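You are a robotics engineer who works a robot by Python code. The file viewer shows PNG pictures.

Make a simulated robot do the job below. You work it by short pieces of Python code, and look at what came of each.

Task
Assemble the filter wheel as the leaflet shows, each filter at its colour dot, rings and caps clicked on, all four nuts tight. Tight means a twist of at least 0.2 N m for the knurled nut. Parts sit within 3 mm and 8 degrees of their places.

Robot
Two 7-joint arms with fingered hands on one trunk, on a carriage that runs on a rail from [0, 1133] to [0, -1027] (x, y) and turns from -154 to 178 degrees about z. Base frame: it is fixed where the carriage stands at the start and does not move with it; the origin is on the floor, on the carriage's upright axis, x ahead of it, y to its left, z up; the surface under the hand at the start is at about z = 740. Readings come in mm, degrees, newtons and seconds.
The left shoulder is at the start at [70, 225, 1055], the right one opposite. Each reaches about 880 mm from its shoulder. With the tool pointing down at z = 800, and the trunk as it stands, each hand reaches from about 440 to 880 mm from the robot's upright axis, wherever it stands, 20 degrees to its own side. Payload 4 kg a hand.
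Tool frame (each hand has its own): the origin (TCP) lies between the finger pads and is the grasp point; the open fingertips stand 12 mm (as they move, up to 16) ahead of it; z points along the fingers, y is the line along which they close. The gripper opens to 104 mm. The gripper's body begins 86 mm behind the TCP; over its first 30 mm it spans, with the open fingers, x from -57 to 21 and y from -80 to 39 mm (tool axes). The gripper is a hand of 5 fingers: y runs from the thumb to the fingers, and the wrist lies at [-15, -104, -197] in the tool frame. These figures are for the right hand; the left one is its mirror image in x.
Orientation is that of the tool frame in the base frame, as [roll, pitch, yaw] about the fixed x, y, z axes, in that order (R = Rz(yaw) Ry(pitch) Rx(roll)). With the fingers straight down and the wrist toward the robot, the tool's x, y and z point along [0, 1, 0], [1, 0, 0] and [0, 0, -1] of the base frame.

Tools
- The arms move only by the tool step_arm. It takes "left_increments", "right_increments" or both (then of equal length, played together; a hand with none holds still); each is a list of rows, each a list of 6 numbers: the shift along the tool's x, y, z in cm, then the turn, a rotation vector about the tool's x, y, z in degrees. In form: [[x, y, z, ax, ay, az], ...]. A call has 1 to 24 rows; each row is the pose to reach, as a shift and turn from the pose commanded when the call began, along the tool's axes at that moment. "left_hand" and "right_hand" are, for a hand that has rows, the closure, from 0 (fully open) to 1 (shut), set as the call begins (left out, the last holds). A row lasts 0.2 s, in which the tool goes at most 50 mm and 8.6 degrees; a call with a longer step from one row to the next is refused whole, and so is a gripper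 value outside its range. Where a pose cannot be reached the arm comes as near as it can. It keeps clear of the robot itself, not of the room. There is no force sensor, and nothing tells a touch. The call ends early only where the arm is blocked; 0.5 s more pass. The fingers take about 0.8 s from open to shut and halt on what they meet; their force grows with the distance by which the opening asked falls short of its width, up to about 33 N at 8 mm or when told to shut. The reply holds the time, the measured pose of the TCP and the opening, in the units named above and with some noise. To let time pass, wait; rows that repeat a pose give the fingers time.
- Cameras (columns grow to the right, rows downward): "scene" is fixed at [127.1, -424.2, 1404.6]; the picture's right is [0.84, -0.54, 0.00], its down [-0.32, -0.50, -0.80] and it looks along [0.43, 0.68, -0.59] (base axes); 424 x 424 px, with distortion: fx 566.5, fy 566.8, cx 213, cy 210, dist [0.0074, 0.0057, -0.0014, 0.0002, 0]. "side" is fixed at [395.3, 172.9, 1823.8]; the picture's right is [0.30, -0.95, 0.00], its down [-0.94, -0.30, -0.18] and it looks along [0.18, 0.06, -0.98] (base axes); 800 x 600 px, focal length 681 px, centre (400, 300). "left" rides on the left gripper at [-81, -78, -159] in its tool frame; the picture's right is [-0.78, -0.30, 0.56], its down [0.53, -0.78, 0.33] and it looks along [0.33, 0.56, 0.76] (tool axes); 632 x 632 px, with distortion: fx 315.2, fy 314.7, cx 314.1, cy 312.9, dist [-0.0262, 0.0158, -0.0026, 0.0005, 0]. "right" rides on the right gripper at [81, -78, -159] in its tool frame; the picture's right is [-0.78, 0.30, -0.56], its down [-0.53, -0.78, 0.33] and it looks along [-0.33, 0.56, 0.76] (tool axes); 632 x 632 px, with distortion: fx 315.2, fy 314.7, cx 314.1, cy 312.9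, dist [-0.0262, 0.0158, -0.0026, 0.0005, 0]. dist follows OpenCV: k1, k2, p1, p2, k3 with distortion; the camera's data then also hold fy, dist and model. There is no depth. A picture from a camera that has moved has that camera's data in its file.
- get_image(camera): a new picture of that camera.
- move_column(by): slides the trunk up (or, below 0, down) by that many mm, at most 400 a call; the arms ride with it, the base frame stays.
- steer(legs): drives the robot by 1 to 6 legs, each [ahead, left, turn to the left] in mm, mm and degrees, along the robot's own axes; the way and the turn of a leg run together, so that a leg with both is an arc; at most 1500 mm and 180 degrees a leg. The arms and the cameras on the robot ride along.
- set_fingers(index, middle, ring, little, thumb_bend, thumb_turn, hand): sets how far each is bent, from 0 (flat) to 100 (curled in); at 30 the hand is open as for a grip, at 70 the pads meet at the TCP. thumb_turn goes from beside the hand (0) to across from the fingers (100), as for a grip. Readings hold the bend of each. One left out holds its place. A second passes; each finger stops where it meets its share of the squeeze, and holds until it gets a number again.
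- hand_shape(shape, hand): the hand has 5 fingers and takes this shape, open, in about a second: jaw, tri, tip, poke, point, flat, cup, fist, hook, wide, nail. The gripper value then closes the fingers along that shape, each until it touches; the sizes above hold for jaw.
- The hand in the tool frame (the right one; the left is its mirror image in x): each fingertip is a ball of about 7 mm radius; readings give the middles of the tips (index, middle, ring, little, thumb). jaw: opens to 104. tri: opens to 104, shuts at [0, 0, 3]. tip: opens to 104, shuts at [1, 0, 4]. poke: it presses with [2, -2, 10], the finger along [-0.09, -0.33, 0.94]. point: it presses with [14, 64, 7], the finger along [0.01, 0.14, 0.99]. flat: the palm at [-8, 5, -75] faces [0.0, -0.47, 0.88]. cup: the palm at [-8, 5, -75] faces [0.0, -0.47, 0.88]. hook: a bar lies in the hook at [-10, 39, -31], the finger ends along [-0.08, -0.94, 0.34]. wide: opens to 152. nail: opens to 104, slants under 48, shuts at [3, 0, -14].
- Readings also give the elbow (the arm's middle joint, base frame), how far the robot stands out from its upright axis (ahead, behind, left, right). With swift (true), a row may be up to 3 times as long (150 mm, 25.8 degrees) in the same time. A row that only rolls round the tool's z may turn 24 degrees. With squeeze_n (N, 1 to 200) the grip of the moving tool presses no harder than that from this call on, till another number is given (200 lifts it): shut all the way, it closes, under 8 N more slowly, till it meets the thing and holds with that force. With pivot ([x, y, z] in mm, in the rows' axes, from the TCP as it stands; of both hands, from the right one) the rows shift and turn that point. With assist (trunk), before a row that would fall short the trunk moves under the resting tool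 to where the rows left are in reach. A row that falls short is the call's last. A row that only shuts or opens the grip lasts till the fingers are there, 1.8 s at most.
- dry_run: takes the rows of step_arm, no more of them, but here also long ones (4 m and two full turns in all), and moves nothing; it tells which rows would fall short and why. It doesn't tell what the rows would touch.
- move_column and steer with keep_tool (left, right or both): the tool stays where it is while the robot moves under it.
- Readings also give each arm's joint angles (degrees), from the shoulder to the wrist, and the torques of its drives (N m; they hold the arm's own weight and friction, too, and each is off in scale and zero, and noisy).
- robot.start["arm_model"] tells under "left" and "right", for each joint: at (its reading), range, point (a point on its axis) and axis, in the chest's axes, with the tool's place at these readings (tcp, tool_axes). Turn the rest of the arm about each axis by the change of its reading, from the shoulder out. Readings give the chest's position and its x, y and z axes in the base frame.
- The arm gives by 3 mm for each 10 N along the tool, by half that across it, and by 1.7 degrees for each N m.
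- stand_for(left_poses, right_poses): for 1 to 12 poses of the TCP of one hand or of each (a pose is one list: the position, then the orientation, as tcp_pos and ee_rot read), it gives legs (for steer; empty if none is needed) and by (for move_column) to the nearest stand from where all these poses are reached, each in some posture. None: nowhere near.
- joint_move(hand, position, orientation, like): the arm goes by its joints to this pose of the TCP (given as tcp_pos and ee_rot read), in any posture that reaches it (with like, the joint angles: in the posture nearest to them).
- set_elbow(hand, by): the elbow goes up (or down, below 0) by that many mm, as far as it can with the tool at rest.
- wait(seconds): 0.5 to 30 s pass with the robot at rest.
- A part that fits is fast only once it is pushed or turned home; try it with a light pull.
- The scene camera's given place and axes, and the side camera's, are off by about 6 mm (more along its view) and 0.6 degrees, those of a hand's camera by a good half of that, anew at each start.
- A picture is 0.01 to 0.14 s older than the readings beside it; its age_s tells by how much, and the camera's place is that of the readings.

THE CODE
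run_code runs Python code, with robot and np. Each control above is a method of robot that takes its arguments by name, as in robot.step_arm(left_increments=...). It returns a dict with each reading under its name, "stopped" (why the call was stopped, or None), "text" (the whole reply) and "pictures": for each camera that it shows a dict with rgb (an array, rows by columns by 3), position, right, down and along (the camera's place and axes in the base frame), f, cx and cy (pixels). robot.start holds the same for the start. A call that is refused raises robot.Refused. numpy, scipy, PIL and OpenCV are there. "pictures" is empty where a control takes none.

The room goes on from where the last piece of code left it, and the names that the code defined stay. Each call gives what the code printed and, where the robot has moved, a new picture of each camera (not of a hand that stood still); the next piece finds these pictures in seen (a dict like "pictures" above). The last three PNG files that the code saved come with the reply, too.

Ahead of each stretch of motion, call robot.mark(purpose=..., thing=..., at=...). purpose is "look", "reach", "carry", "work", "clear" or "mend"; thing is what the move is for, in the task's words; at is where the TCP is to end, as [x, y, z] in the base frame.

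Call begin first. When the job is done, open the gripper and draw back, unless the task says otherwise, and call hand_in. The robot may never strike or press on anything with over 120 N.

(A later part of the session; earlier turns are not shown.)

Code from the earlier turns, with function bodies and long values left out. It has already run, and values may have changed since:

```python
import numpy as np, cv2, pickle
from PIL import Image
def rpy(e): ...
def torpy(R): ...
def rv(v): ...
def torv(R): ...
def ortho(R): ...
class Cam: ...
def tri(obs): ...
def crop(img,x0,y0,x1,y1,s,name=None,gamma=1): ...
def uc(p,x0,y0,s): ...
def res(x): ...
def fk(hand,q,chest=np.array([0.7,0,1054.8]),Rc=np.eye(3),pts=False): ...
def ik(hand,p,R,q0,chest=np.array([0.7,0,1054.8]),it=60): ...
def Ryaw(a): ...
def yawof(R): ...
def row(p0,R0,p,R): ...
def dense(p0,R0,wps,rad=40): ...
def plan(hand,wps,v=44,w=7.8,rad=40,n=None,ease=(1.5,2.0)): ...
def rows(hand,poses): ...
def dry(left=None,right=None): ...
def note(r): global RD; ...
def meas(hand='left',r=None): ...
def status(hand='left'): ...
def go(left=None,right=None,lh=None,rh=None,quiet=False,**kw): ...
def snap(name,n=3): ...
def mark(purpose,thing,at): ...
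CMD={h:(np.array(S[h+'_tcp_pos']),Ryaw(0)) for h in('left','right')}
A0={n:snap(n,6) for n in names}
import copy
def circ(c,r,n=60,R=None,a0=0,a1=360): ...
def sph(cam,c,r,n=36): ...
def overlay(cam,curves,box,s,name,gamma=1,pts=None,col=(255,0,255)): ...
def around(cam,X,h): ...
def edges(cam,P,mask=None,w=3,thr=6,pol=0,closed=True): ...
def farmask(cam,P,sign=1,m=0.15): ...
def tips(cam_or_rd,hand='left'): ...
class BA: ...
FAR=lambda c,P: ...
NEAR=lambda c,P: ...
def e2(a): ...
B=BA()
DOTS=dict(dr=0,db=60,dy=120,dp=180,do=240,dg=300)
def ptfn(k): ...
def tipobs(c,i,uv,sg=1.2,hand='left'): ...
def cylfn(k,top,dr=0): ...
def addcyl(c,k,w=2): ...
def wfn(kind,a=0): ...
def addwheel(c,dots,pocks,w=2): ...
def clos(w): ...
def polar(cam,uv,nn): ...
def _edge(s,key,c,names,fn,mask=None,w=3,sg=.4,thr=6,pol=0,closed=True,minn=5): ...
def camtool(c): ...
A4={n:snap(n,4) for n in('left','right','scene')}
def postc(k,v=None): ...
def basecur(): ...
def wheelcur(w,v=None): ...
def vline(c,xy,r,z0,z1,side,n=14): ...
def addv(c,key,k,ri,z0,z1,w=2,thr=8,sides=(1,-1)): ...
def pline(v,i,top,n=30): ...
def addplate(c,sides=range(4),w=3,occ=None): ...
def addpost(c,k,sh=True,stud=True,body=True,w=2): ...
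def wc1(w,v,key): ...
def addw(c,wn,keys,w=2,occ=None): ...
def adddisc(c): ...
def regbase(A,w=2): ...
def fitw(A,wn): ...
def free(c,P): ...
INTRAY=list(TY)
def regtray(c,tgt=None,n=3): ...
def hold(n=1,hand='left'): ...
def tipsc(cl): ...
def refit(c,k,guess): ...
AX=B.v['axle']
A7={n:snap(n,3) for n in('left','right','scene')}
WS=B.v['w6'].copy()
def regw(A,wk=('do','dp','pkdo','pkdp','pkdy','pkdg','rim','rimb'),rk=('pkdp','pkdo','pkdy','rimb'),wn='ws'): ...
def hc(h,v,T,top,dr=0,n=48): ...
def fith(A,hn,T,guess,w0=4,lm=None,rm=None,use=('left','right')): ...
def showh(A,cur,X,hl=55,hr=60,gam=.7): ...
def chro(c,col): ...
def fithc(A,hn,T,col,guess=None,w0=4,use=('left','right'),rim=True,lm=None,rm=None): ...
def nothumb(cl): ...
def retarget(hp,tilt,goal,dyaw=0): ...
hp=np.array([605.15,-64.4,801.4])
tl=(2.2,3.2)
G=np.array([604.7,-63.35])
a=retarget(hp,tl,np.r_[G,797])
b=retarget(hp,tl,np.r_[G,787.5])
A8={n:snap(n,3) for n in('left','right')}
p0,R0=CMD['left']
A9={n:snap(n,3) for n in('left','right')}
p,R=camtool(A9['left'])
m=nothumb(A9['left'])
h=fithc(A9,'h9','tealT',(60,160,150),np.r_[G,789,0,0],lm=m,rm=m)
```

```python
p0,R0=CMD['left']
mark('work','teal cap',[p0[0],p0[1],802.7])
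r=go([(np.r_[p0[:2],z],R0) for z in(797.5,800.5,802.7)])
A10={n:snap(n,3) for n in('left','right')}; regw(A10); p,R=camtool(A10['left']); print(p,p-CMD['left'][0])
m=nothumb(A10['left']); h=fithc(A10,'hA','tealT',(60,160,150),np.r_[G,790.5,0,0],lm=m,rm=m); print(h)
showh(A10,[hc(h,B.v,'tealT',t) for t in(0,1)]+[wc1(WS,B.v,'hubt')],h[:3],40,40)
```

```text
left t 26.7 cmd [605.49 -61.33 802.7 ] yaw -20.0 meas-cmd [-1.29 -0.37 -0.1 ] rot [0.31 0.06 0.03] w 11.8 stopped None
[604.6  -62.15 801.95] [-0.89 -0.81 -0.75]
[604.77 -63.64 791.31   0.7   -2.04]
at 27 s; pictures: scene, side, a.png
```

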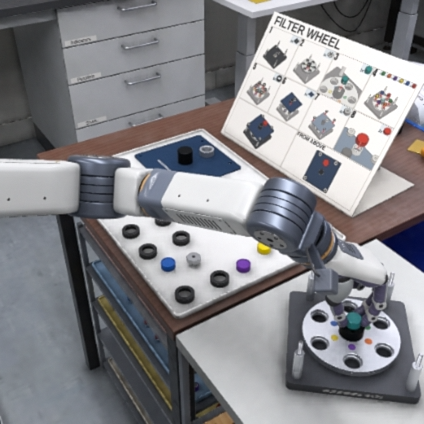

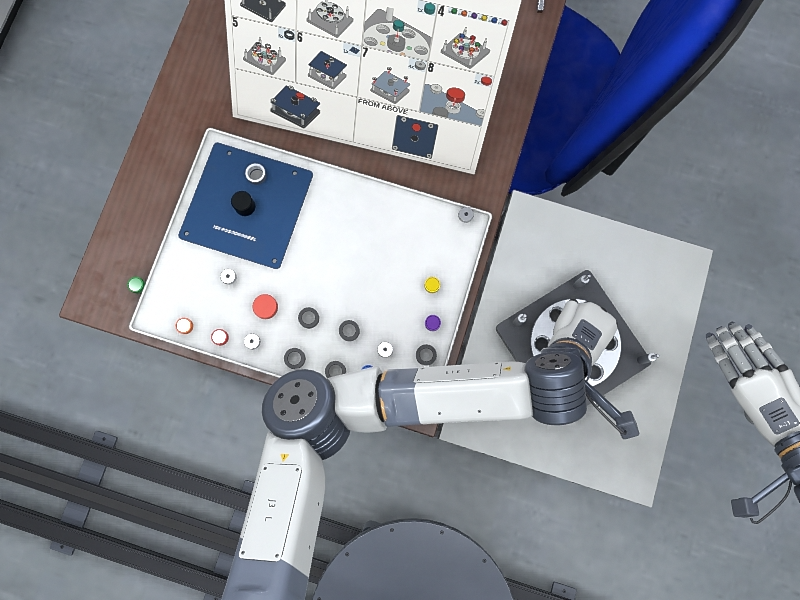

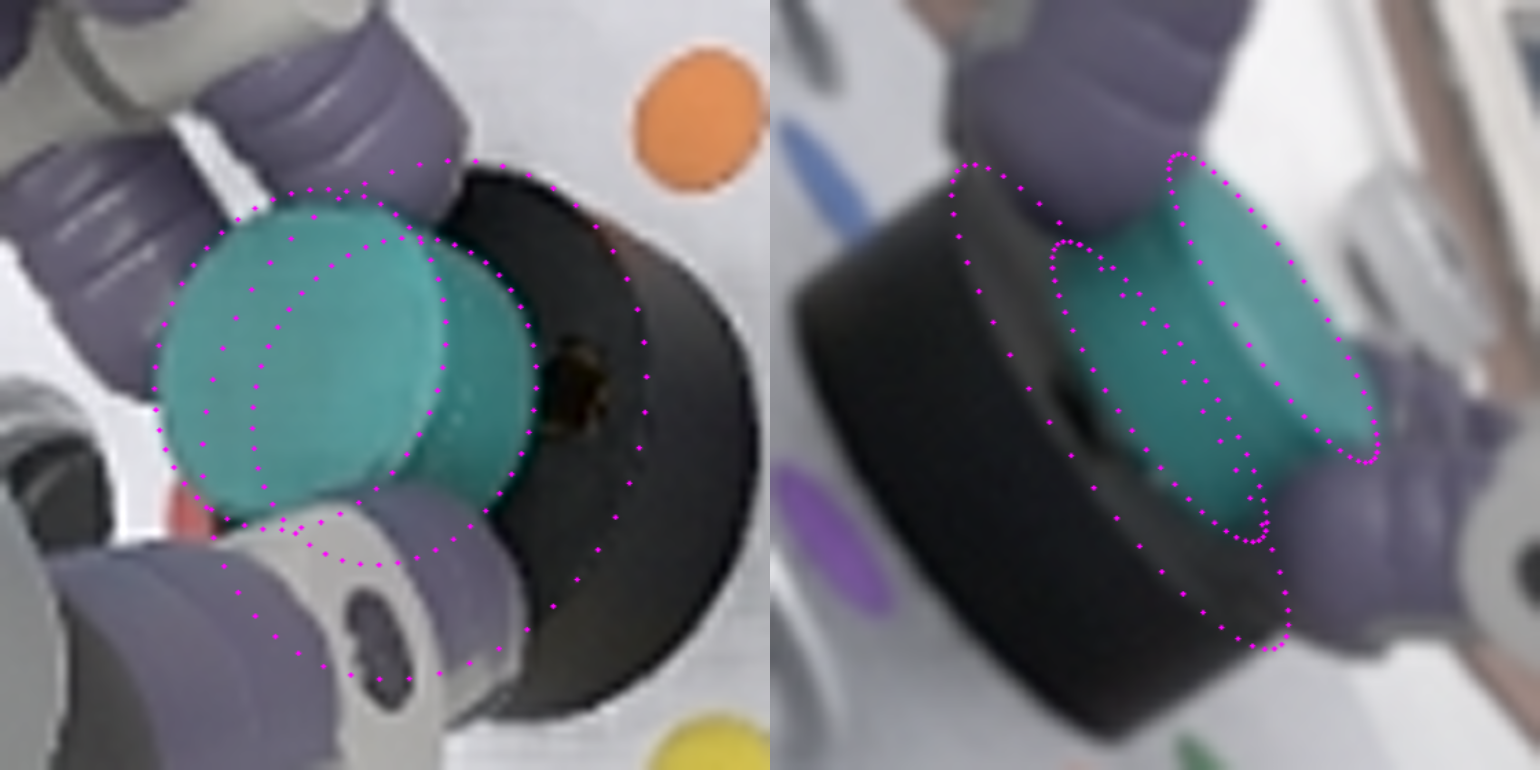

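```python
p0,R0=CMD['left']
mark('work','teal cap',[p0[0],p0[1],800.3])
r=go([(np.r_[p0[:2],z],R0) for z in(806,808,805,802,800.3)])
p1=np.r_[G-[-.9,-.4],818.5]
mark('work','teal cap',p1)
r=go(hold(1)+plan('left',[(np.r_[p0[:2],810],R0),(p1,Ryaw(-20))],v=10,rad=4),lh=clos(36))
A11={n:snap(n,3) for n in('left','right')}; regw(A11); p,R=camtool(A11['left']); print(p,p-CMD['left'][0],RD['left_fingertips'])
m=nothumb(A11['left']); h=fithc(A11,'hB','tealT',(60,160,150),np.r_[G,789.7,0,0],lm=m,rm=m); print(h)
showh(A11,[hc(h,B.v,'tealT',t) for t in(0,1)]+[wc1(WS,B.v,'hubt')],h[:3],40,40)
```

```text
left t 28.0 cmd [605.49 -61.33 800.3 ] yaw -20.0 meas-cmd [ 0.11 -1.07  0.4 ] rot [0.31 0.06 0.03] w 11.7 stopped None
left t 30.2 cmd [605.6  -62.95 818.5 ] yaw -20.0 meas-cmd [-3.4  -1.25 -0.1 ] rot [ 0.03  0.09 -0.1 ] w 35.6 stopped None
[603.61 -63.44 818.72] [-1.99 -0.49  0.22] [[-9.0, 25.6, 4.8], [8.0, 25.6, 4.1], [24.2, -7.0, -55.2], [36.0, -7.6, -61.6], [0.2, -26.1, 3.2]]
[604.5  -63.51 790.02  -0.76   0.07]
at 30 s; pictures: scene, left, side, a.png
```

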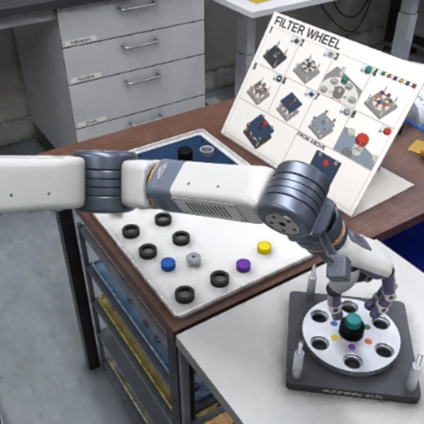

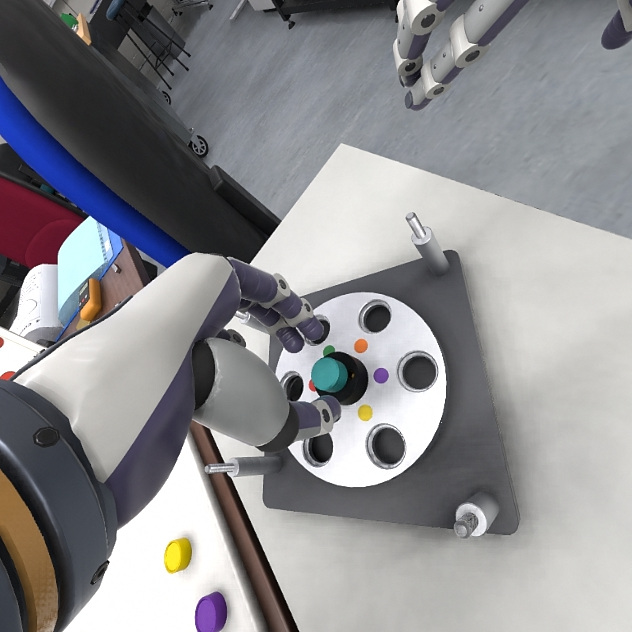

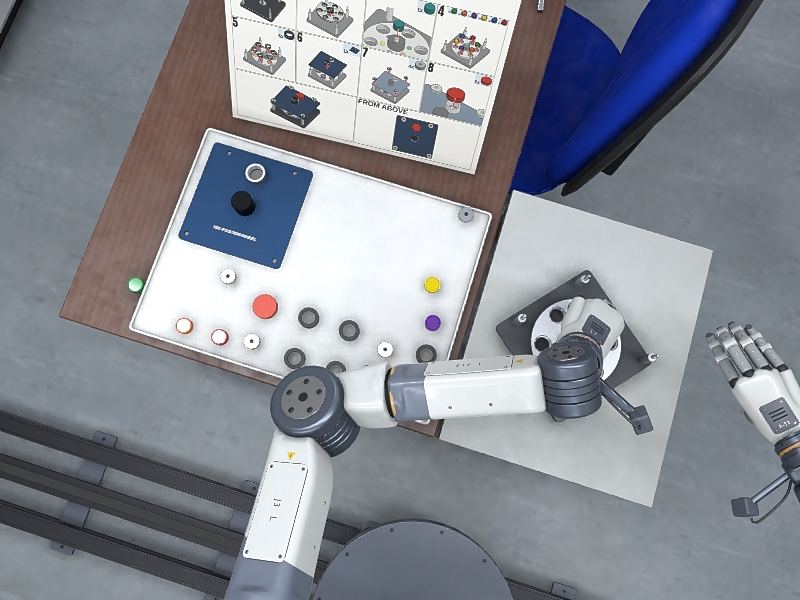

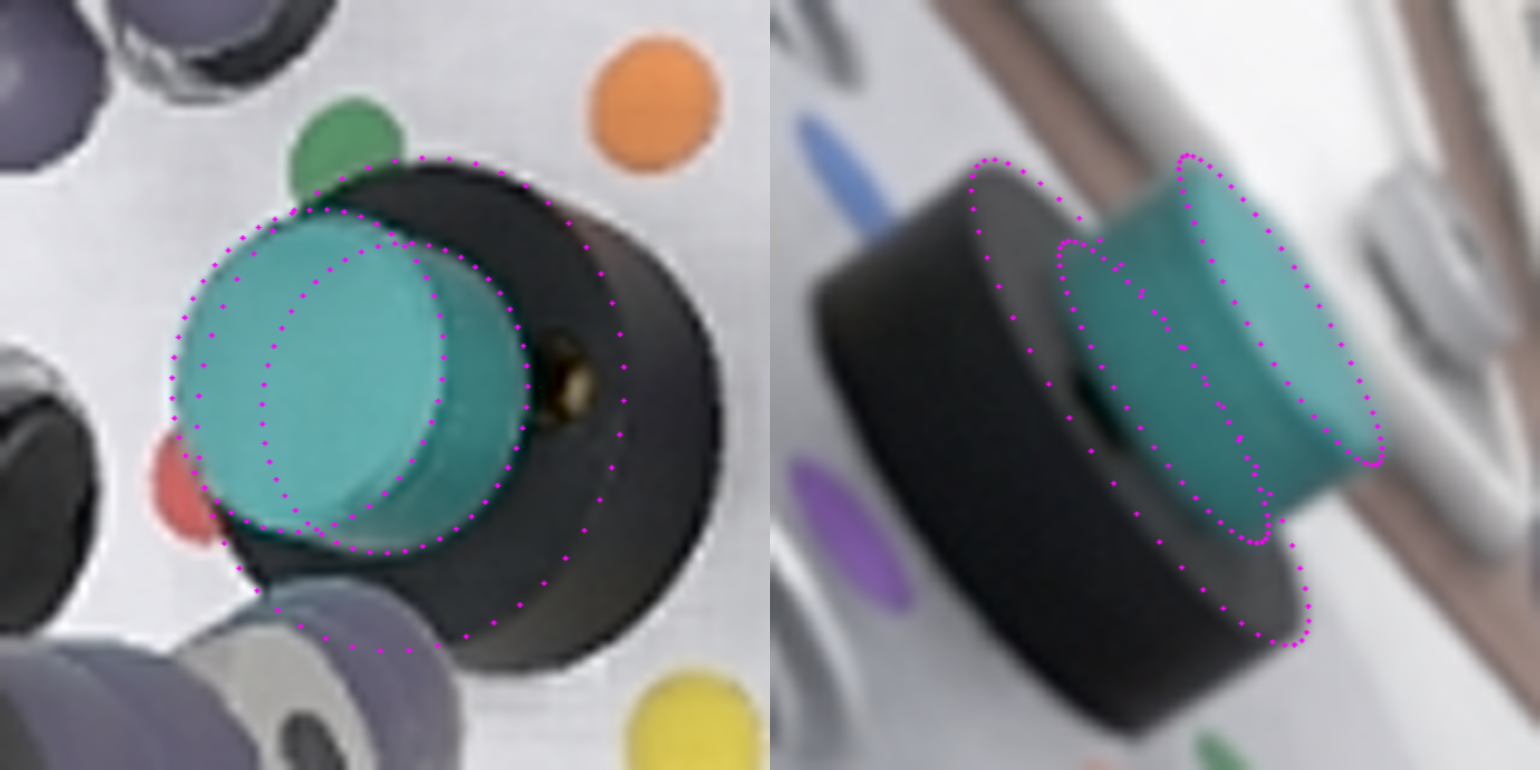

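```python
p0,R0=CMD['left']
mark('work','teal cap',[p0[0],p0[1],802])
r=go([(np.r_[p0[:2],z],R0) for z in(818.5,818,816,813,810,807,804,802)],lh=1); print(RD['left_fingertips'],RD['left_joint torques'])
A12={n:snap(n,3) for n in('left','right')}; regw(A12); p,R=camtool(A12['left']); print(p,p-CMD['left'][0])
m=nothumb(A12['left']); h=fithc(A12,'hC','tealT',(60,160,150),np.r_[G,789,0,0],lm=m,rm=m); print(h)
showh(A12,[hc(h,B.v,'tealT',t) for t in(0,1)]+[wc1(WS,B.v,'hubt')],h[:3]+[0,0,8],50,50)
```

```text
left t 33.3 cmd [605.6  -62.95 802.  ] yaw -20.0 meas-cmd [-1.5  -0.75 10.2 ] rot [-0.46 -0.68 -0.1 ] w 0.0 stopped None
[[-9.2, 1.7, 3.9], [8.1, 3.0, 3.2], [25.1, -5.1, -64.9], [37.3, -5.1, -70.6], [0.1, -1.9, 1.6]] [8.62, -0.12, 0.37, 0.03, 0.86, -0.83, -0.17]
[604.45 -63.4  812.35] [-1.15 -0.45 10.35]
[604.7  -63.59 788.43  -1.74  -0.12]
at 33 s; pictures: scene, left, side, a.png
```

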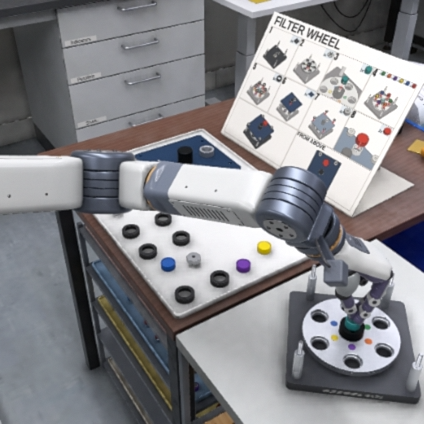

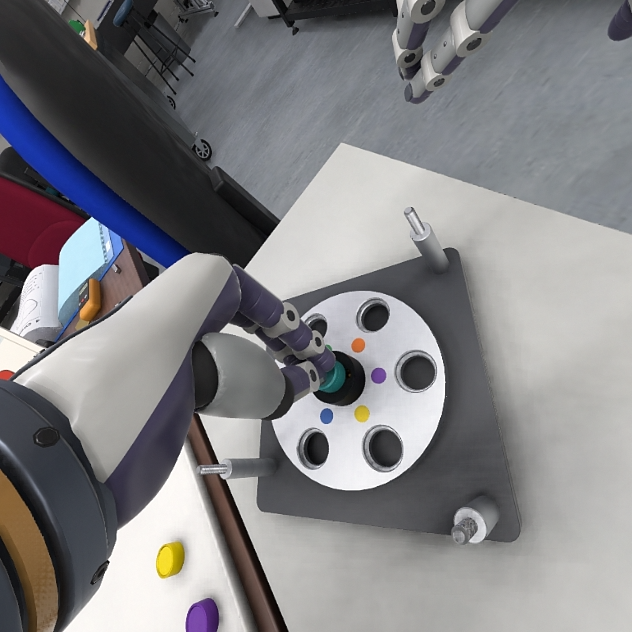

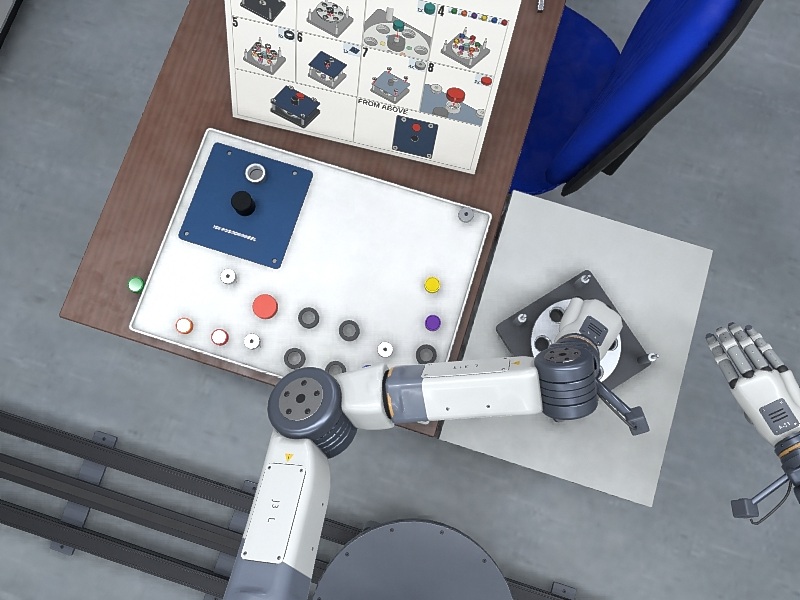

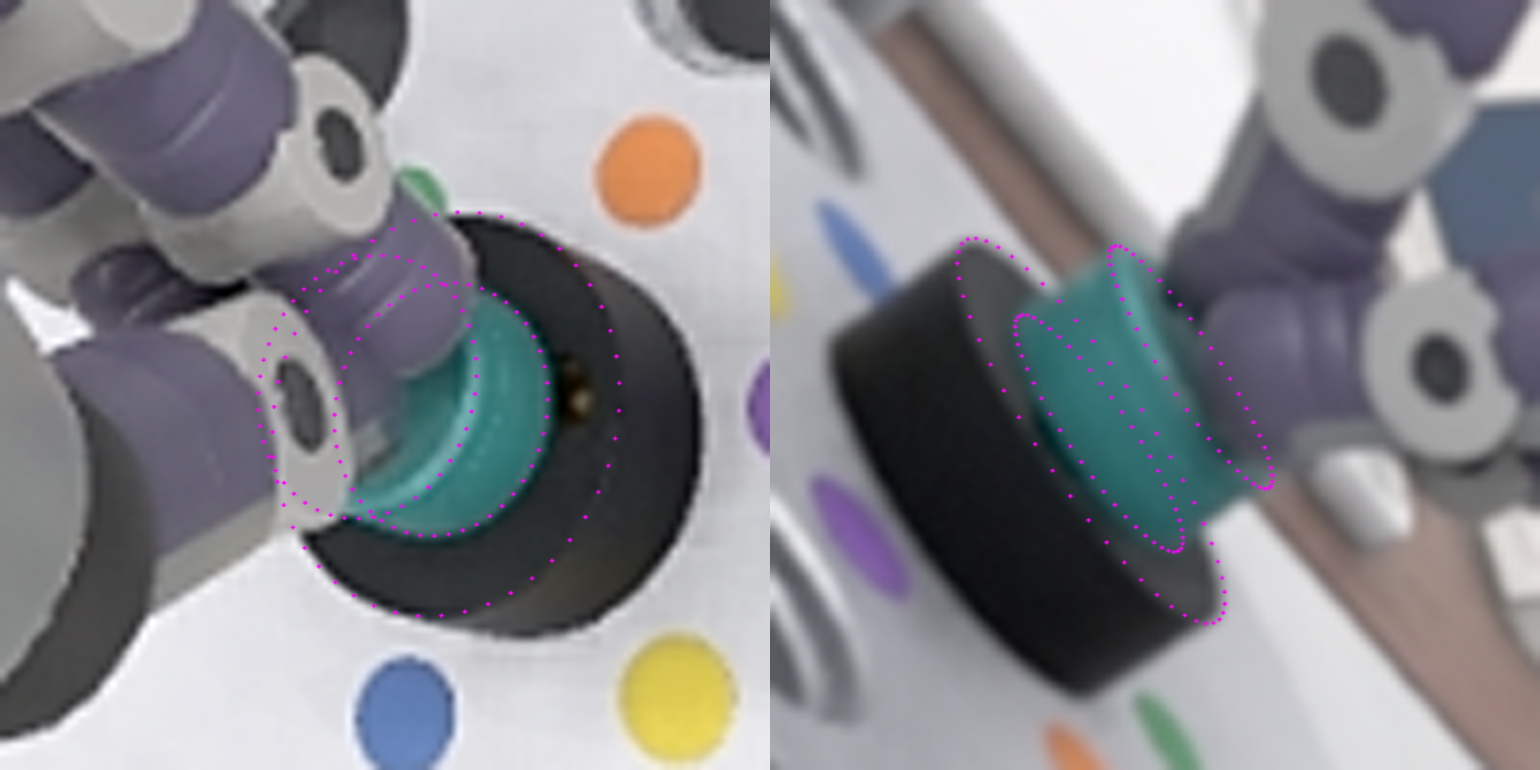

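```python
p0,R0=CMD['left']; q=p0[:2]+[.3,0]
mark('work','teal cap',[q[0],q[1],801.5])
r=go([(np.r_[q,z],R0) for z in(808,814,816.5)],quiet=True)
r=go([(np.r_[q,z],R0) for z in(816.5,815,810,805,801.8)],lh=clos(36))
r=go(hold(1),lh=1,squeeze_n=10); print(RD['left_fingertips'])
A13={n:snap(n,3) for n in('left','right')}; regw(A13); p,R=camtool(A13['left']); print(p,p-CMD['left'][0])
m=nothumb(A13['left']); h=fithc(A13,'hD','tealT',(60,160,150),np.r_[G,788.4,0,0],lm=m,rm=m); print(h)
r=go([(np.r_[q,z],R0) for z in(803.3,804.8)]); print(RD['left_fingertips'])
A13={n:snap(n,3) for n in('left','right')}; regw(A13); p,R=camtool(A13['left']); print(p,p-CMD['left'][0])
m=nothumb(A13['left']); h=fithc(A13,'hE','tealT',(60,160,150),np.r_[G,789,0,0],lm=m,rm=m); print(h)
showh(A13,[hc(h,B.v,'tealT',t) for t in(0,1)]+[wc1(WS,B.v,'hubt')],h[:3]+[0,0,8],50,50)
```

```text
left t 36.6 cmd [605.9  -62.95 801.8 ] yaw -20.0 meas-cmd [-0.8   0.35 -0.8 ] rot [ 0.13  0.06 -0.1 ] w 36.1 stopped None
left t 38.0 cmd [605.9  -62.95 801.8 ] yaw -20.0 meas-cmd [-0.8   0.05 -0.6 ] rot [ 0.13  0.06 -0.1 ] w 14.3 stopped None
[[-8.9, 13.8, 4.1], [9.4, 13.7, 4.1], [25.4, -7.4, -56.8], [35.8, -7.6, -63.0], [0.2, -16.5, 2.5]]
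[604.17 -63.08 801.01] [-1.73 -0.13 -0.79]
[604.23 -63.55 788.68  -0.18   0.53]
left t 38.9 cmd [605.9  -62.95 804.8 ] yaw -20.0 meas-cmd [-0.9  -0.75 -2.3 ] rot [ 0.16  0.15 -0.1 ] w 13.0 stopped None
[[-9.0, 12.9, 3.2], [8.9, 13.5, 3.7], [24.8, -5.3, -63.9], [35.8, -7.0, -69.8], [0.2, -16.5, 2.5]]
[604.23 -63.24 802.38] [-1.67 -0.29 -2.42]
[604.49 -63.61 788.79  -0.07  -0.07]
at 39 s; pictures: scene, left, side, a.png
```

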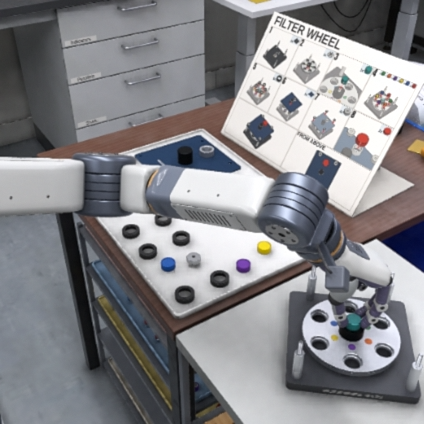

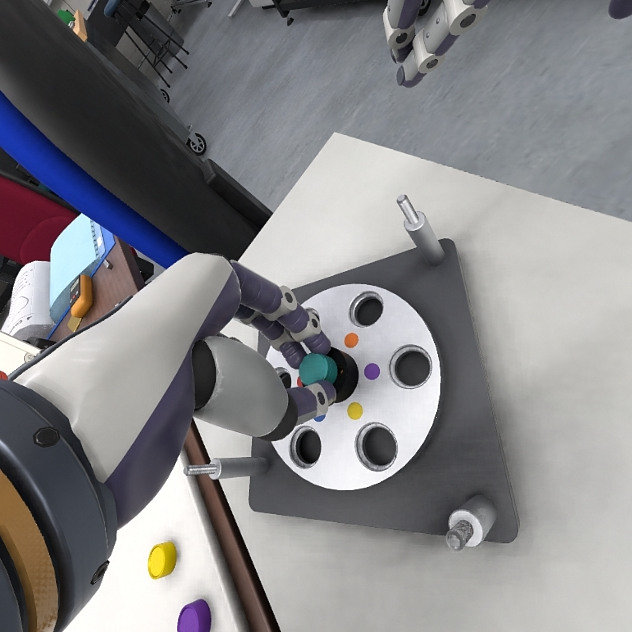

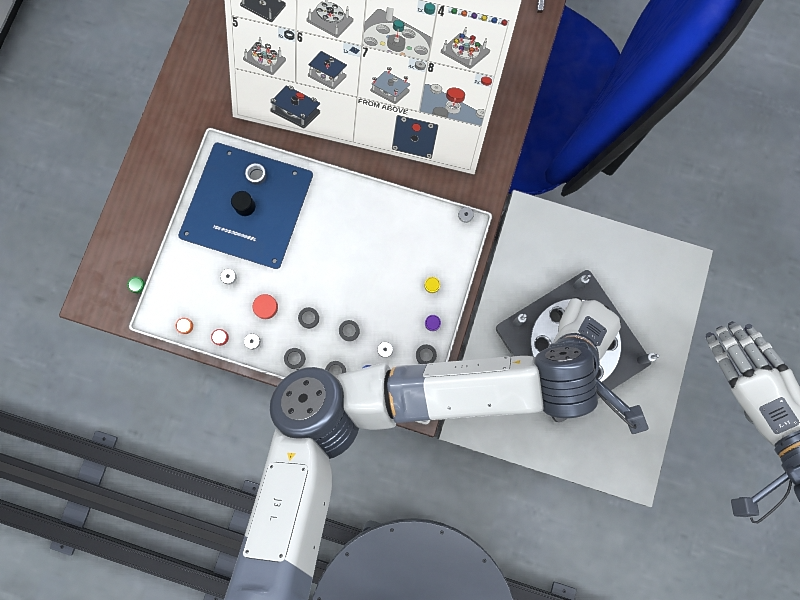

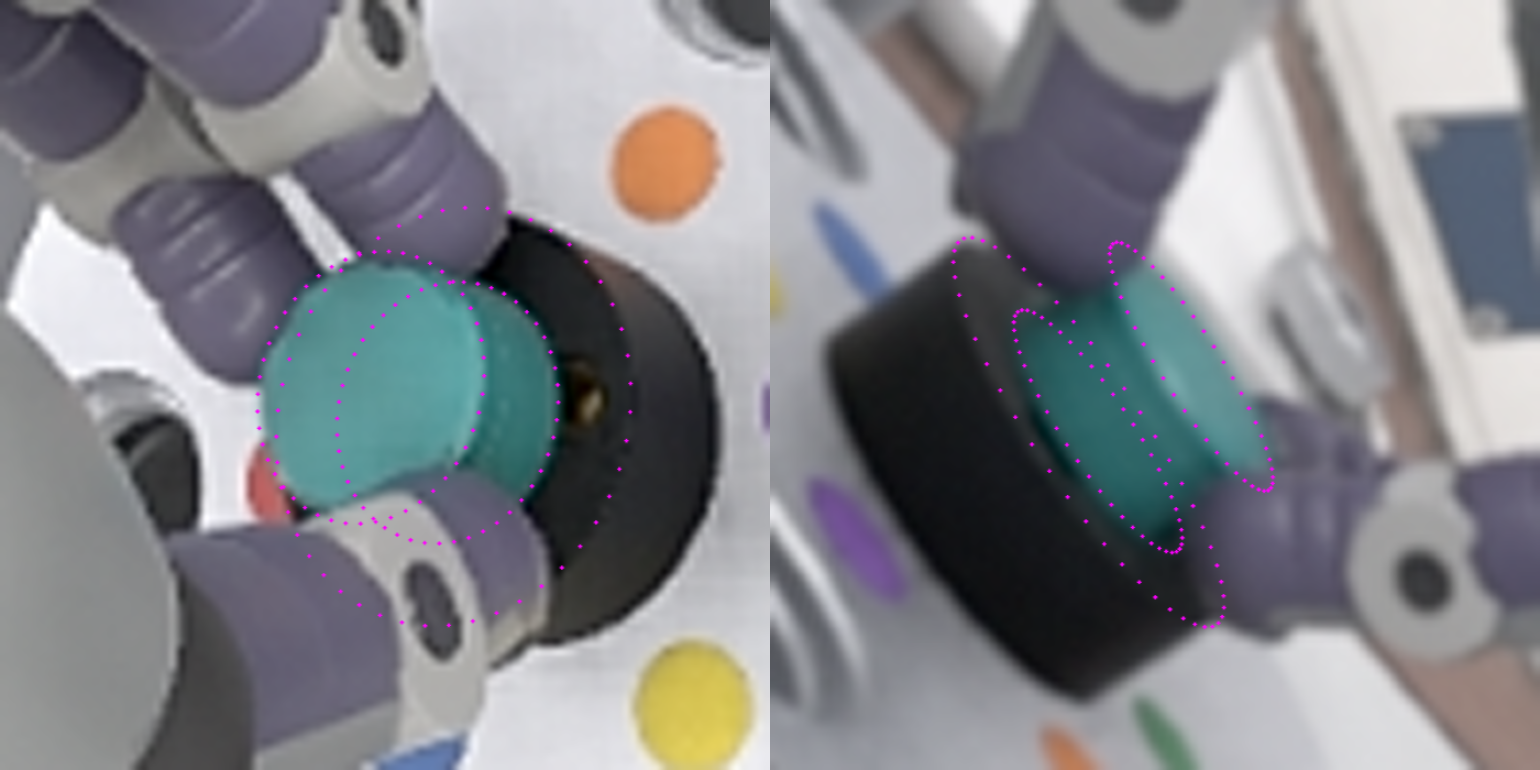

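```python
S1={n:snap(n,5) for n in('side','scene')}
B.par('gr',np.r_[B.v['green'][:2],740.4],[10,10,3])
gfn=lambda t:(['gr','filt'],lambda v:circ(v['gr']+[0,0,t*v['filt'][1]],v['filt'][0],48))
for it in range(3):
    for c in(A0['side'],A0['scene']):
        cc=chro(c,(40,150,60)); B.edge('grt',cc,*gfn(1),mask=FAR,w=3,pol=-1,thr=3)
        if c.name=='side': B.edge('grb',cc,*gfn(0),mask=NEAR,w=3,pol=-1,thr=3)
    for k in('nD','orange','red','nB','redcap'): addcyl(A4['scene'],k) if 0 else None
    B.solve(3,free=['gr'])
for k in('nD','orange','red','nB','redcap'): addcyl(S1['side'],k)
B.solve(2,free=['nD','orange','red','nB','redcap'])
B.show(['gr','green']+INTRAY)
s=B.setc(S1['side'])
for uv in[(130,328),(208,129),(430,424),(491,213)]: print('tray corner',s.atz(np.array(uv,float),750))
overlay(s,[gfn(t)[1](B.v) for t in(0,1)],(110,255,190,345),9,'a.png')
c=B.setc(S1['scene']); overlay(c,[gfn(t)[1](B.v) for t in(0,1)],(55,140,135,200),9,'b.png')
WS=B.v['w6'].copy(); WS[4:]=0
PK={k:WS[:2]+B.v['pock'][0]*e2(WS[3]+DOTS['d'+k[0]]) for k in('red','blue','yellow','purple','orange','green')}
def Rg(y): return Ryaw(y)@rv([-2,0,0])
def handsph(g):
    L=[]
    def ch(P):
        P=np.array(P,float)
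        for a,b in zip(P[:-1],P[1:]): L.extend(np.linspace(a,b,5))
    ch([(0,-g-1,2.7,8.3),(0,-g-10,-15,10),(0,-g-20,-40,13),(0,-g-25,-75,20)])
    for x in(-9,9): ch([(x,g-1.5,4,7),(x,g+6,-10,8),(x,g+17,-28,9),(x,g+20,-60,9)])
    ch([(25,-7,-56,8),(25,10,-45,8),(25,32,-52,9)]); ch([(36,-8,-62,8),(38,8,-52,8),(40,26,-58,9)])
    return np.array(L)
def clear(p,R,g,obs):
    H=handsph(g); X=H[:,:3]@R.T+p; out=[]
    for nm,xy,r,zt in obs:
        dr=np.linalg.norm(X[:,:2]-xy,axis=1)-r; dz=X[:,2]-zt
        d=np.where((dr>0)&(dz>0),np.hypot(dr,dz),np.maximum(dr,dz))-H[:,3]; out.append((round(d.min(),1),nm))
    return min(out)
OBS=[('hub',WS[:2],17.7,788),('cap',WS[:2],11.1,800)]+[(k,B.v[k],6.5,805) for k in('p1','p2','p3','p4')]+[(k+'s',B.v[k],3,827) for k in('p1','p2','p3','p4')]
for k in PK:
    ob=OBS+[(j,PK[j],12.7,779) for j in PK if j!=k]
    print(k,PK[k],[(y,clear(np.r_[PK[k],784],Rg(y),26,ob)[0]) for y in range(-100,51,10)])
```

```text
gr [486.46 634.14 736.49] +- [0.35 0.61 0.94]
green [485.89 630.64 751.92] +- [1.28 1.65 2.09]
yellow [630.09 177.83] +- [0.04 0.04]
purple [571.05 158.87] +- [0.03 0.03]
blue [464.02 231.87] +- [0.01 0.02]
red [447.28 473.85] +- [0.16 0.16]
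orange [447.09 533.44] +- [0.27 0.27]
redcap [515.29 421.84] +- [0.12 0.11]
R1 [519.19 349.88] +- [0.03 0.03]
R2 [519.17 281.91] +- [0.02 0.02]
R3 [451.18 349.82] +- [0.85 0.67]
R4 [451.03 281.99] +- [0.07 0.07]
R5 [519.02 153.87] +- [0.02 0.02]
R6 [450.85 153.92] +- [0.02 0.02]
nA [507.07 217.66] +- [0.04 0.03]
nB [456.06 421.65] +- [0.18 0.18]
nC [758.56 159.21] +- [0.11 0.11]
nD [543.26 493.13] +- [0.33 0.35]
tray corner [417.72 613.44 750.  ]
tray corner [771.2  614.01 750.  ]
tray corner [417.91 115.76 750.  ]
tray corner [774.62 120.25 750.  ]
red [639.23 -24.2 ] [(-100, np.float64(-1.1)), (-90, np.float64(2.2)), (-80, np.float64(4.6)), (-70, np.float64(-1.2)), (-60, np.float64(-2.5)), (-50, np.float64(1.7)), (-40, np.float64(6.8)), (-30, np.float64(5.9)), (-20, np.float64(3.6)), (-10, np.float64(2.9)), (0, np.float64(4.0)), (10, np.float64(6.7)), (20, np.float64(1.7)), (30, np.float64(-2.4)), (40, np.float64(-5.5)), (50, np.float64(-6.4))]
blue [588.1  -14.03] [(-100, np.float64(-3.1)), (-90, np.float64(-2.9)), (-80, np.float64(-2.9)), (-70, np.float64(-1.0)), (-60, np.float64(-3.1)), (-50, np.float64(-2.8)), (-40, np.float64(-1.1)), (-30, np.float64(2.2)), (-20, np.float64(5.6)), (-10, np.float64(5.4)), (0, np.float64(5.9)), (10, np.float64(5.6)), (20, np.float64(4.8)), (30, np.float64(5.0)), (40, np.float64(-0.3)), (50, np.float64(-4.1))]
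yellow [553.72 -53.22] [(-100, np.float64(6.3)), (-90, np.float64(5.5)), (-80, np.float64(6.4)), (-70, np.float64(7.9)), (-60, np.float64(5.6)), (-50, np.float64(1.3)), (-40, np.float64(-1.7)), (-30, np.float64(-2.9)), (-20, np.float64(-2.9)), (-10, np.float64(-1.0)), (0, np.float64(-3.1)), (10, np.float64(-4.5)), (20, np.float64(-6.3)), (30, np.float64(-1.7)), (40, np.float64(5.9)), (50, np.float64(7.9))]
purple [ 570.48 -102.59] [(-100, np.float64(2.9)), (-90, np.float64(5.9)), (-80, np.float64(3.6)), (-70, np.float64(2.9)), (-60, np.float64(4.0)), (-50, np.float64(6.7)), (-40, np.float64(6.3)), (-30, np.float64(5.5)), (-20, np.float64(6.4)), (-10, np.float64(7.9)), (0, np.float64(5.6)), (10, np.float64(1.3)), (20, np.float64(-1.7)), (30, np.float64(-2.9)), (40, np.float64(-2.9)), (50, np.float64(-1.0))]
orange [ 621.61 -112.76] [(-100, np.float64(1.7)), (-90, np.float64(-2.4)), (-80, np.float64(-5.5)), (-70, np.float64(-6.4)), (-60, np.float64(-4.8)), (-50, np.float64(-1.4)), (-40, np.float64(2.9)), (-30, np.float64(5.9)), (-20, np.float64(3.6)), (-10, np.float64(2.9)), (0, np.float64(4.0)), (10, np.float64(6.7)), (20, np.float64(6.3)), (30, np.float64(5.5)), (40, np.float64(6.4)), (50, np.float64(7.9))]
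green [655.99 -73.57] [(-100, np.float64(6.8)), (-90, np.float64(5.9)), (-80, np.float64(3.6)), (-70, np.float64(2.9)), (-60, np.float64(4.0)), (-50, np.float64(6.0)), (-40, np.float64(1.7)), (-30, np.float64(-2.4)), (-20, np.float64(-5.5)), (-10, np.float64(-6.4)), (0, np.float64(-4.8)), (10, np.float64(-1.4)), (20, np.float64(-3.4)), (30, np.float64(-2.2)), (40, np.float64(-1.9)), (50, np.float64(-3.5))]
at 39 s; pictures: a.png, b.png
```

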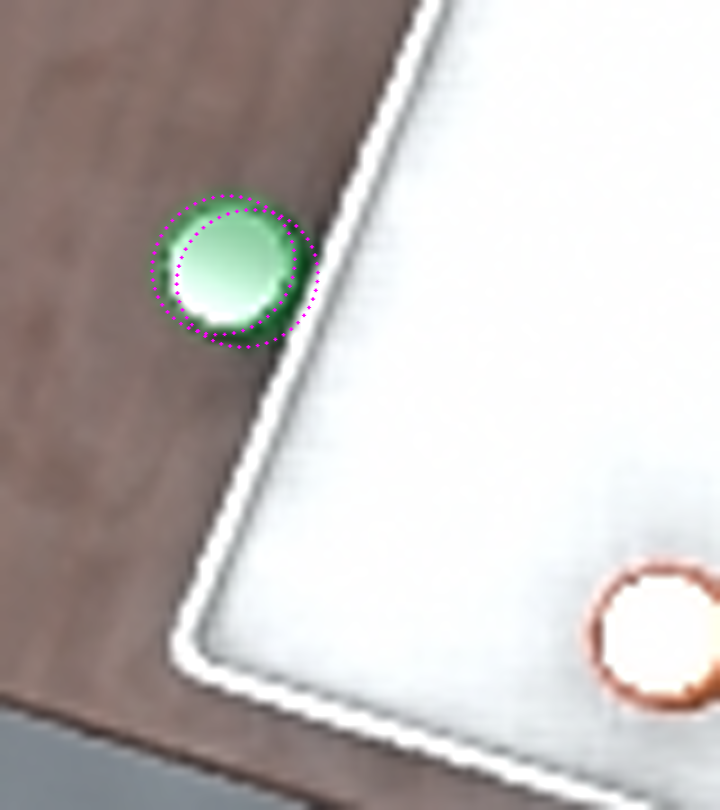

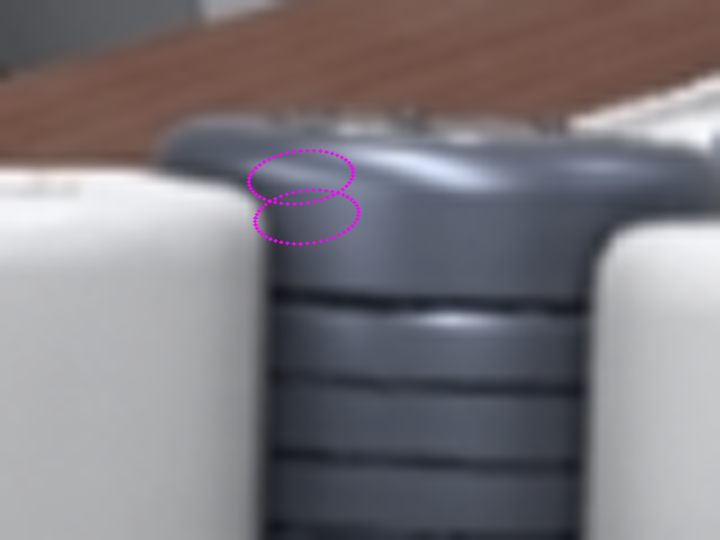

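```python
p0,R0=CMD['left']; tgt=np.array([487.5,633,772])
pl_=hold(1)+plan('left',[(np.r_[p0[:2],850],Ryaw(-18)),([585,70,862],Ryaw(-12)),([490,620,815],Rg(9)),(tgt,Rg(10))],v=46,rad=[25,60,30],ease=(1.5,2.5))
print(len(pl_),dry(pl_)[:150]); assert 'short' not in dry(pl_)
mark('reach','green filter',tgt)
r=go(pl_,lh=clos(42))
c=G1=snap('left'); ks=regtray(c); p,R=camtool(c); print(ks,p,p-CMD['left'][0],RD['left_fingertips'])
B.setc(c); overlay(c,[cylfn(k,t)[1](B.v) for k in ks for t in(0,1)]+[gfn(t)[1](B.v) for t in(0,1)],(250,280,450,480),5,'a.png');
```

```text
20 every row is in reach
left fingertips at the last pose, as now bent (base frame): [[501.0, 626.0, 769.0], [498.0, 644.0, 769.0], [474.0, 656.0, 836.0]
left t 44.4 cmd [487.5 633.  772. ] yaw 10.0 meas-cmd [-0.9 -1.   0.2] rot [-0.12  0.08 -0.1 ] w 42.9 stopped None
['orange', 'nD'] [485.71 632.29 771.98] [-1.79 -0.71 -0.02] [[-8.3, 29.2, 3.7], [9.6, 27.6, 4.0], [25.7, -7.9, -55.7], [37.0, -7.5, -61.9], [-0.8, -30.2, 3.9]]
at 44 s; pictures: scene, left, side, a.png
```

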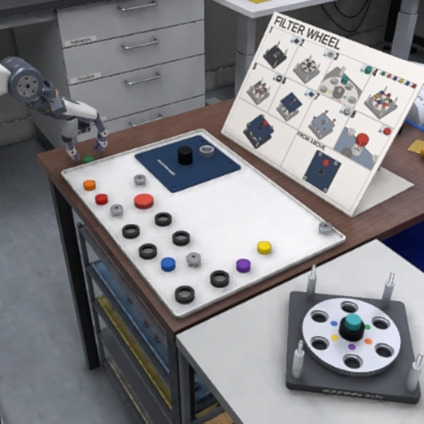

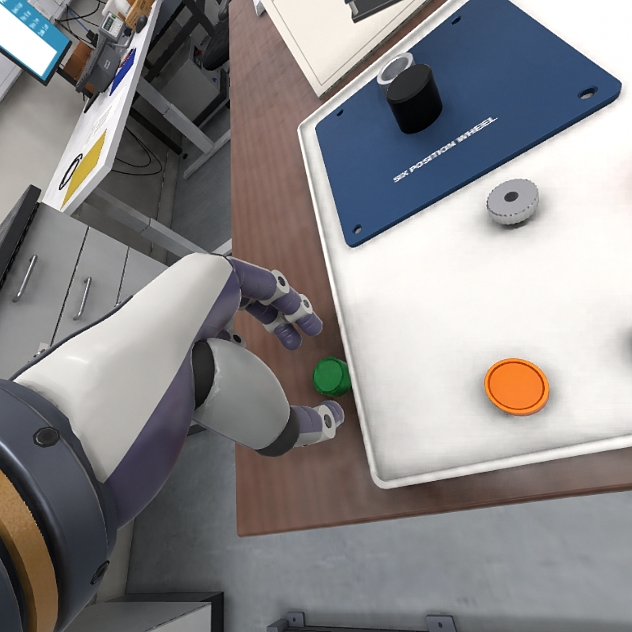

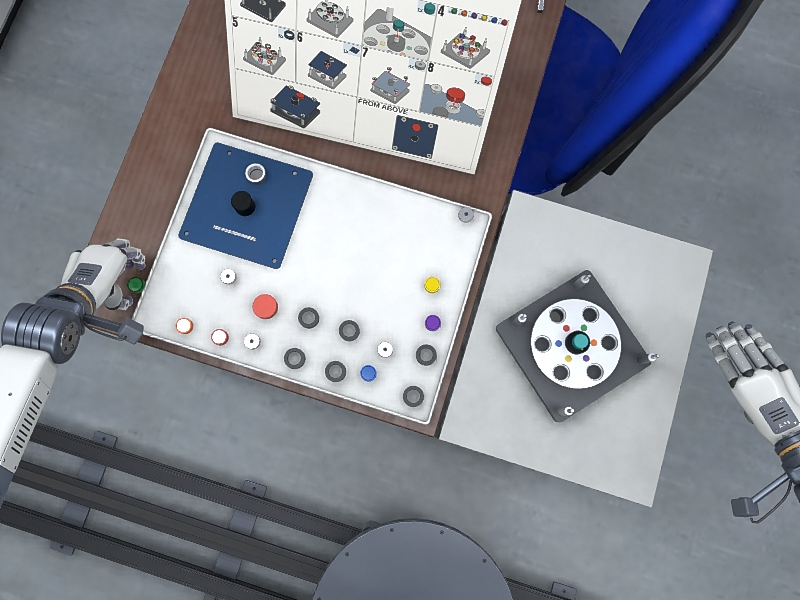

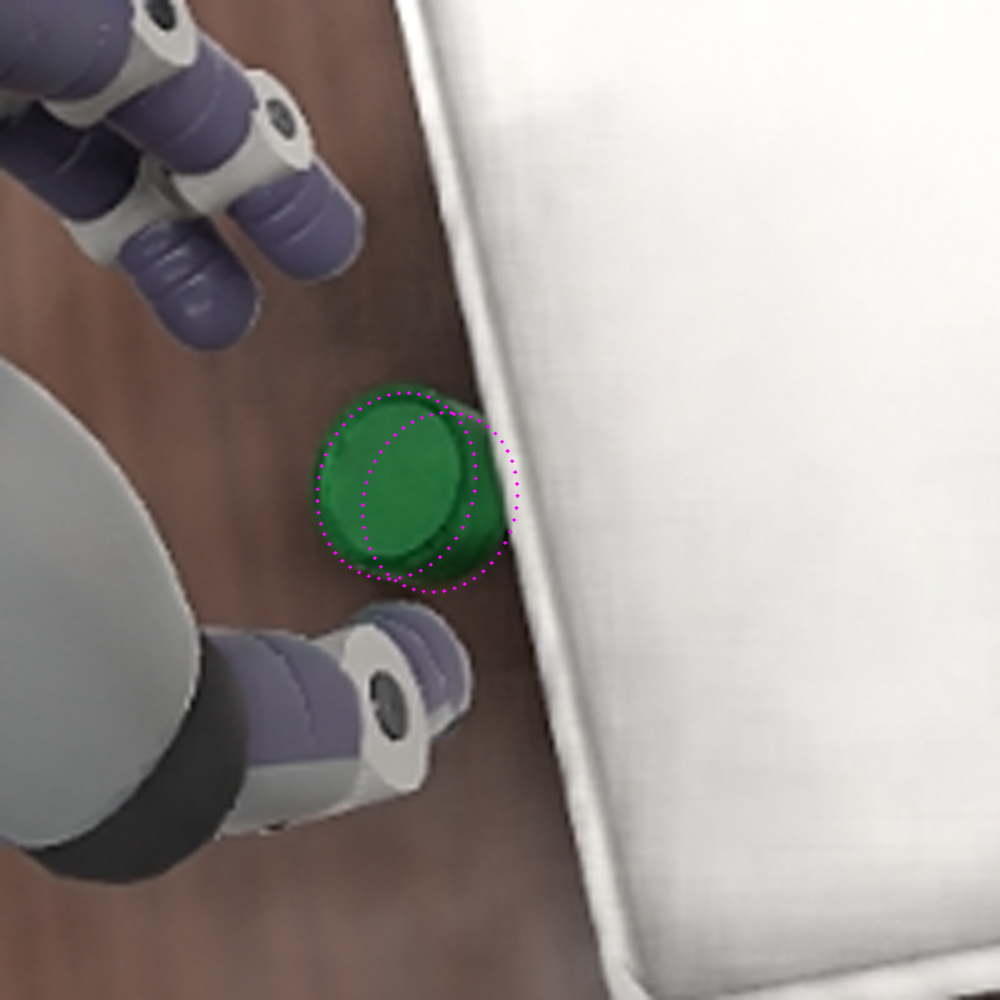

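```python
S2={n:snap(n,5) for n in('side','scene')}
def notray(c,P):
    d=P-c.p; t=(751-c.p[2])/d[:,2]; return (c.p+d*t[:,None])[:,1]>617
for it in range(4):
    for c in(G1,S2['side'],S2['scene']):
        cc=chro(c,(40,150,60)); B.edge('grt',cc,*gfn(1),mask=lambda c,P:farmask(c,P,1,0),w=3,pol=-1,thr=2)
        if c.name!='scene': B.edge('grb',cc,*gfn(0),mask=lambda c,P:NEAR(c,P)&notray(c,P),w=3,pol=-1,thr=2)
    B.solve(3,free=['gr'])
B.show(['gr']); B.resid(lambda k:k[1][:2]=='gr')
ims=[]
for c,h,s in((G1,32,9),(S2['side'],16,18),(S2['scene'],16,18)):
    B.setc(c); a=overlay(c,[gfn(t)[1](B.v) for t in(0,1)],around(c,B.v['gr'],h),s,None,.7); ims.append(cv2.resize(a,(520,520)))
Image.fromarray(np.hstack(ims)).save('a.png')
# table height from its near corner
print(tri([(B.setc(G1),np.array([238.,536.])),(B.setc(S2['side']),np.array([59.5,317.])),(B.setc(S2['scene']),np.array([37.,154.]))]))
```

```text
gr [487.66 634.45 736.2 ] +- [0.21 0.32 0.5 ]
(0, 'grt') 22 med 1.75 mean 1.25
(0, 'grb') 22 med 2.16 mean 1.42
(1, 'grt') 22 med 0.56 mean 0.61
(46, 'grt') 25 med 0.12 mean 0.14
(46, 'grb') 11 med 2.20 mean 2.02
(47, 'grt') 24 med 3.55 mean 3.23
(47, 'grb') 15 med 0.95 mean 0.98
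(48, 'grt') 24 med 1.12 mean 1.24
(array([401.53, 731.54, 740.13]), [array([1. , 0.6]), array([ 0.2, -0.6]), array([-0.4, -0.2])])
at 44 s; pictures: a.png
```

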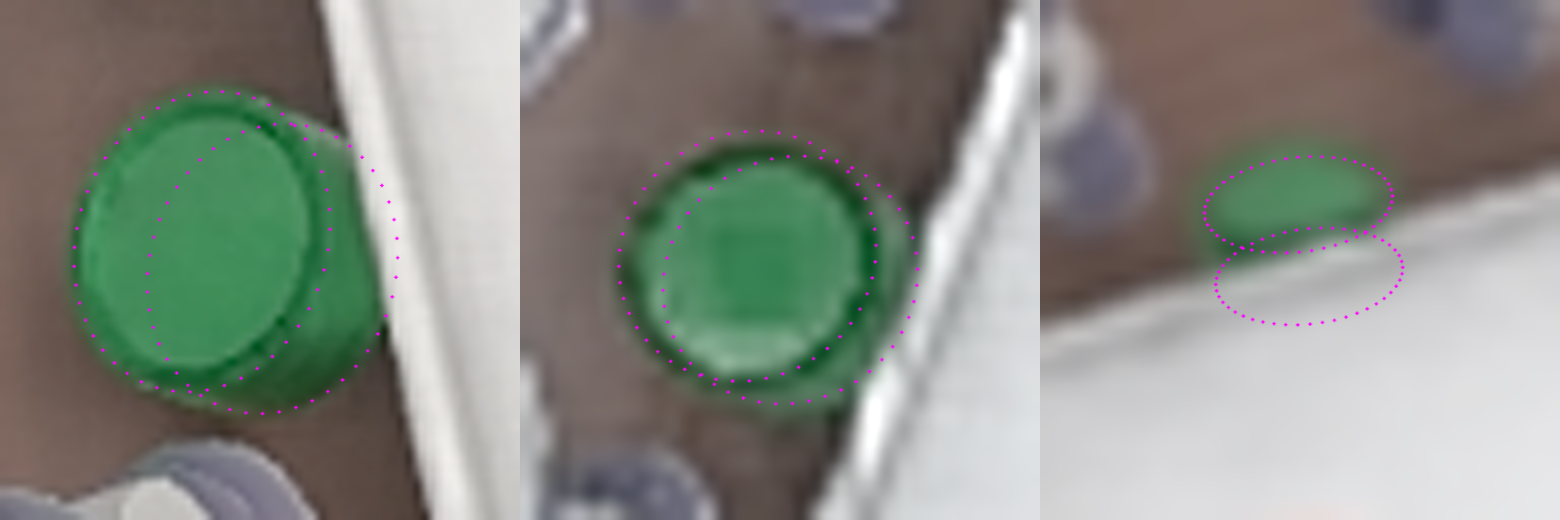

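```python
for q in [q for q in B.F if q[1][:2]=='gr']: B.F.pop(q)
B.par('gr',[486,632.5,740.3],[5,5,.01])
for it in range(4):
    B.edge('grt',G1,*gfn(1),mask=lambda c,P:farmask(c,P,1,0),w=2,thr=3); B.edge('grb',G1,*gfn(0),mask=lambda c,P:NEAR(c,P)&notray(c,P),w=2,thr=3); B.solve(3,free=['gr'])
print(B.v['gr'])
p,R=camtool(G1); p0,R0=CMD['left']; d=B.v['gr']+[0,0,14.0]-R@[0,.3,0]*0-R@[0,0,0]-p+np.array([-.45,-.1,0]); print(d); assert np.abs(d[:2]).max()<4
mark('reach','green filter',p+d)
r=go(plan('left',[(p0+d,R0)],v=9))
c=G2=snap('left'); ks=regtray(c); p,R=camtool(c); print(ks,p,p-CMD['left'][0],'in tool',R.T@(B.v['gr']-p),RD['left_fingertips'])
B.setc(c); overlay(c,[gfn(t)[1](B.v) for t in(0,1)]+[sph(c,t,7) for t in tipsc(c)[[0,1,4]]],(250,290,390,450),6,'a.png');
```

```text
[486.11 632.22 740.3 ]
[ -0.05  -0.17 -17.68]
left t 45.6 cmd [487.45 632.83 754.32] yaw 10.0 meas-cmd [ 0.05 -0.33  0.28] rot [-0.12  0.08 -0.1 ] w 42.9 stopped None
['orange', 'nD'] [486.69 632.4  754.31] [-0.76 -0.42 -0.02] in tool [-0.09 -1.09 13.98] [[-8.3, 29.2, 3.7], [9.6, 27.6, 4.0], [25.7, -7.9, -55.7], [37.0, -7.5, -61.9], [-0.8, -30.2, 3.9]]
at 46 s; pictures: scene, left, side, a.png
```

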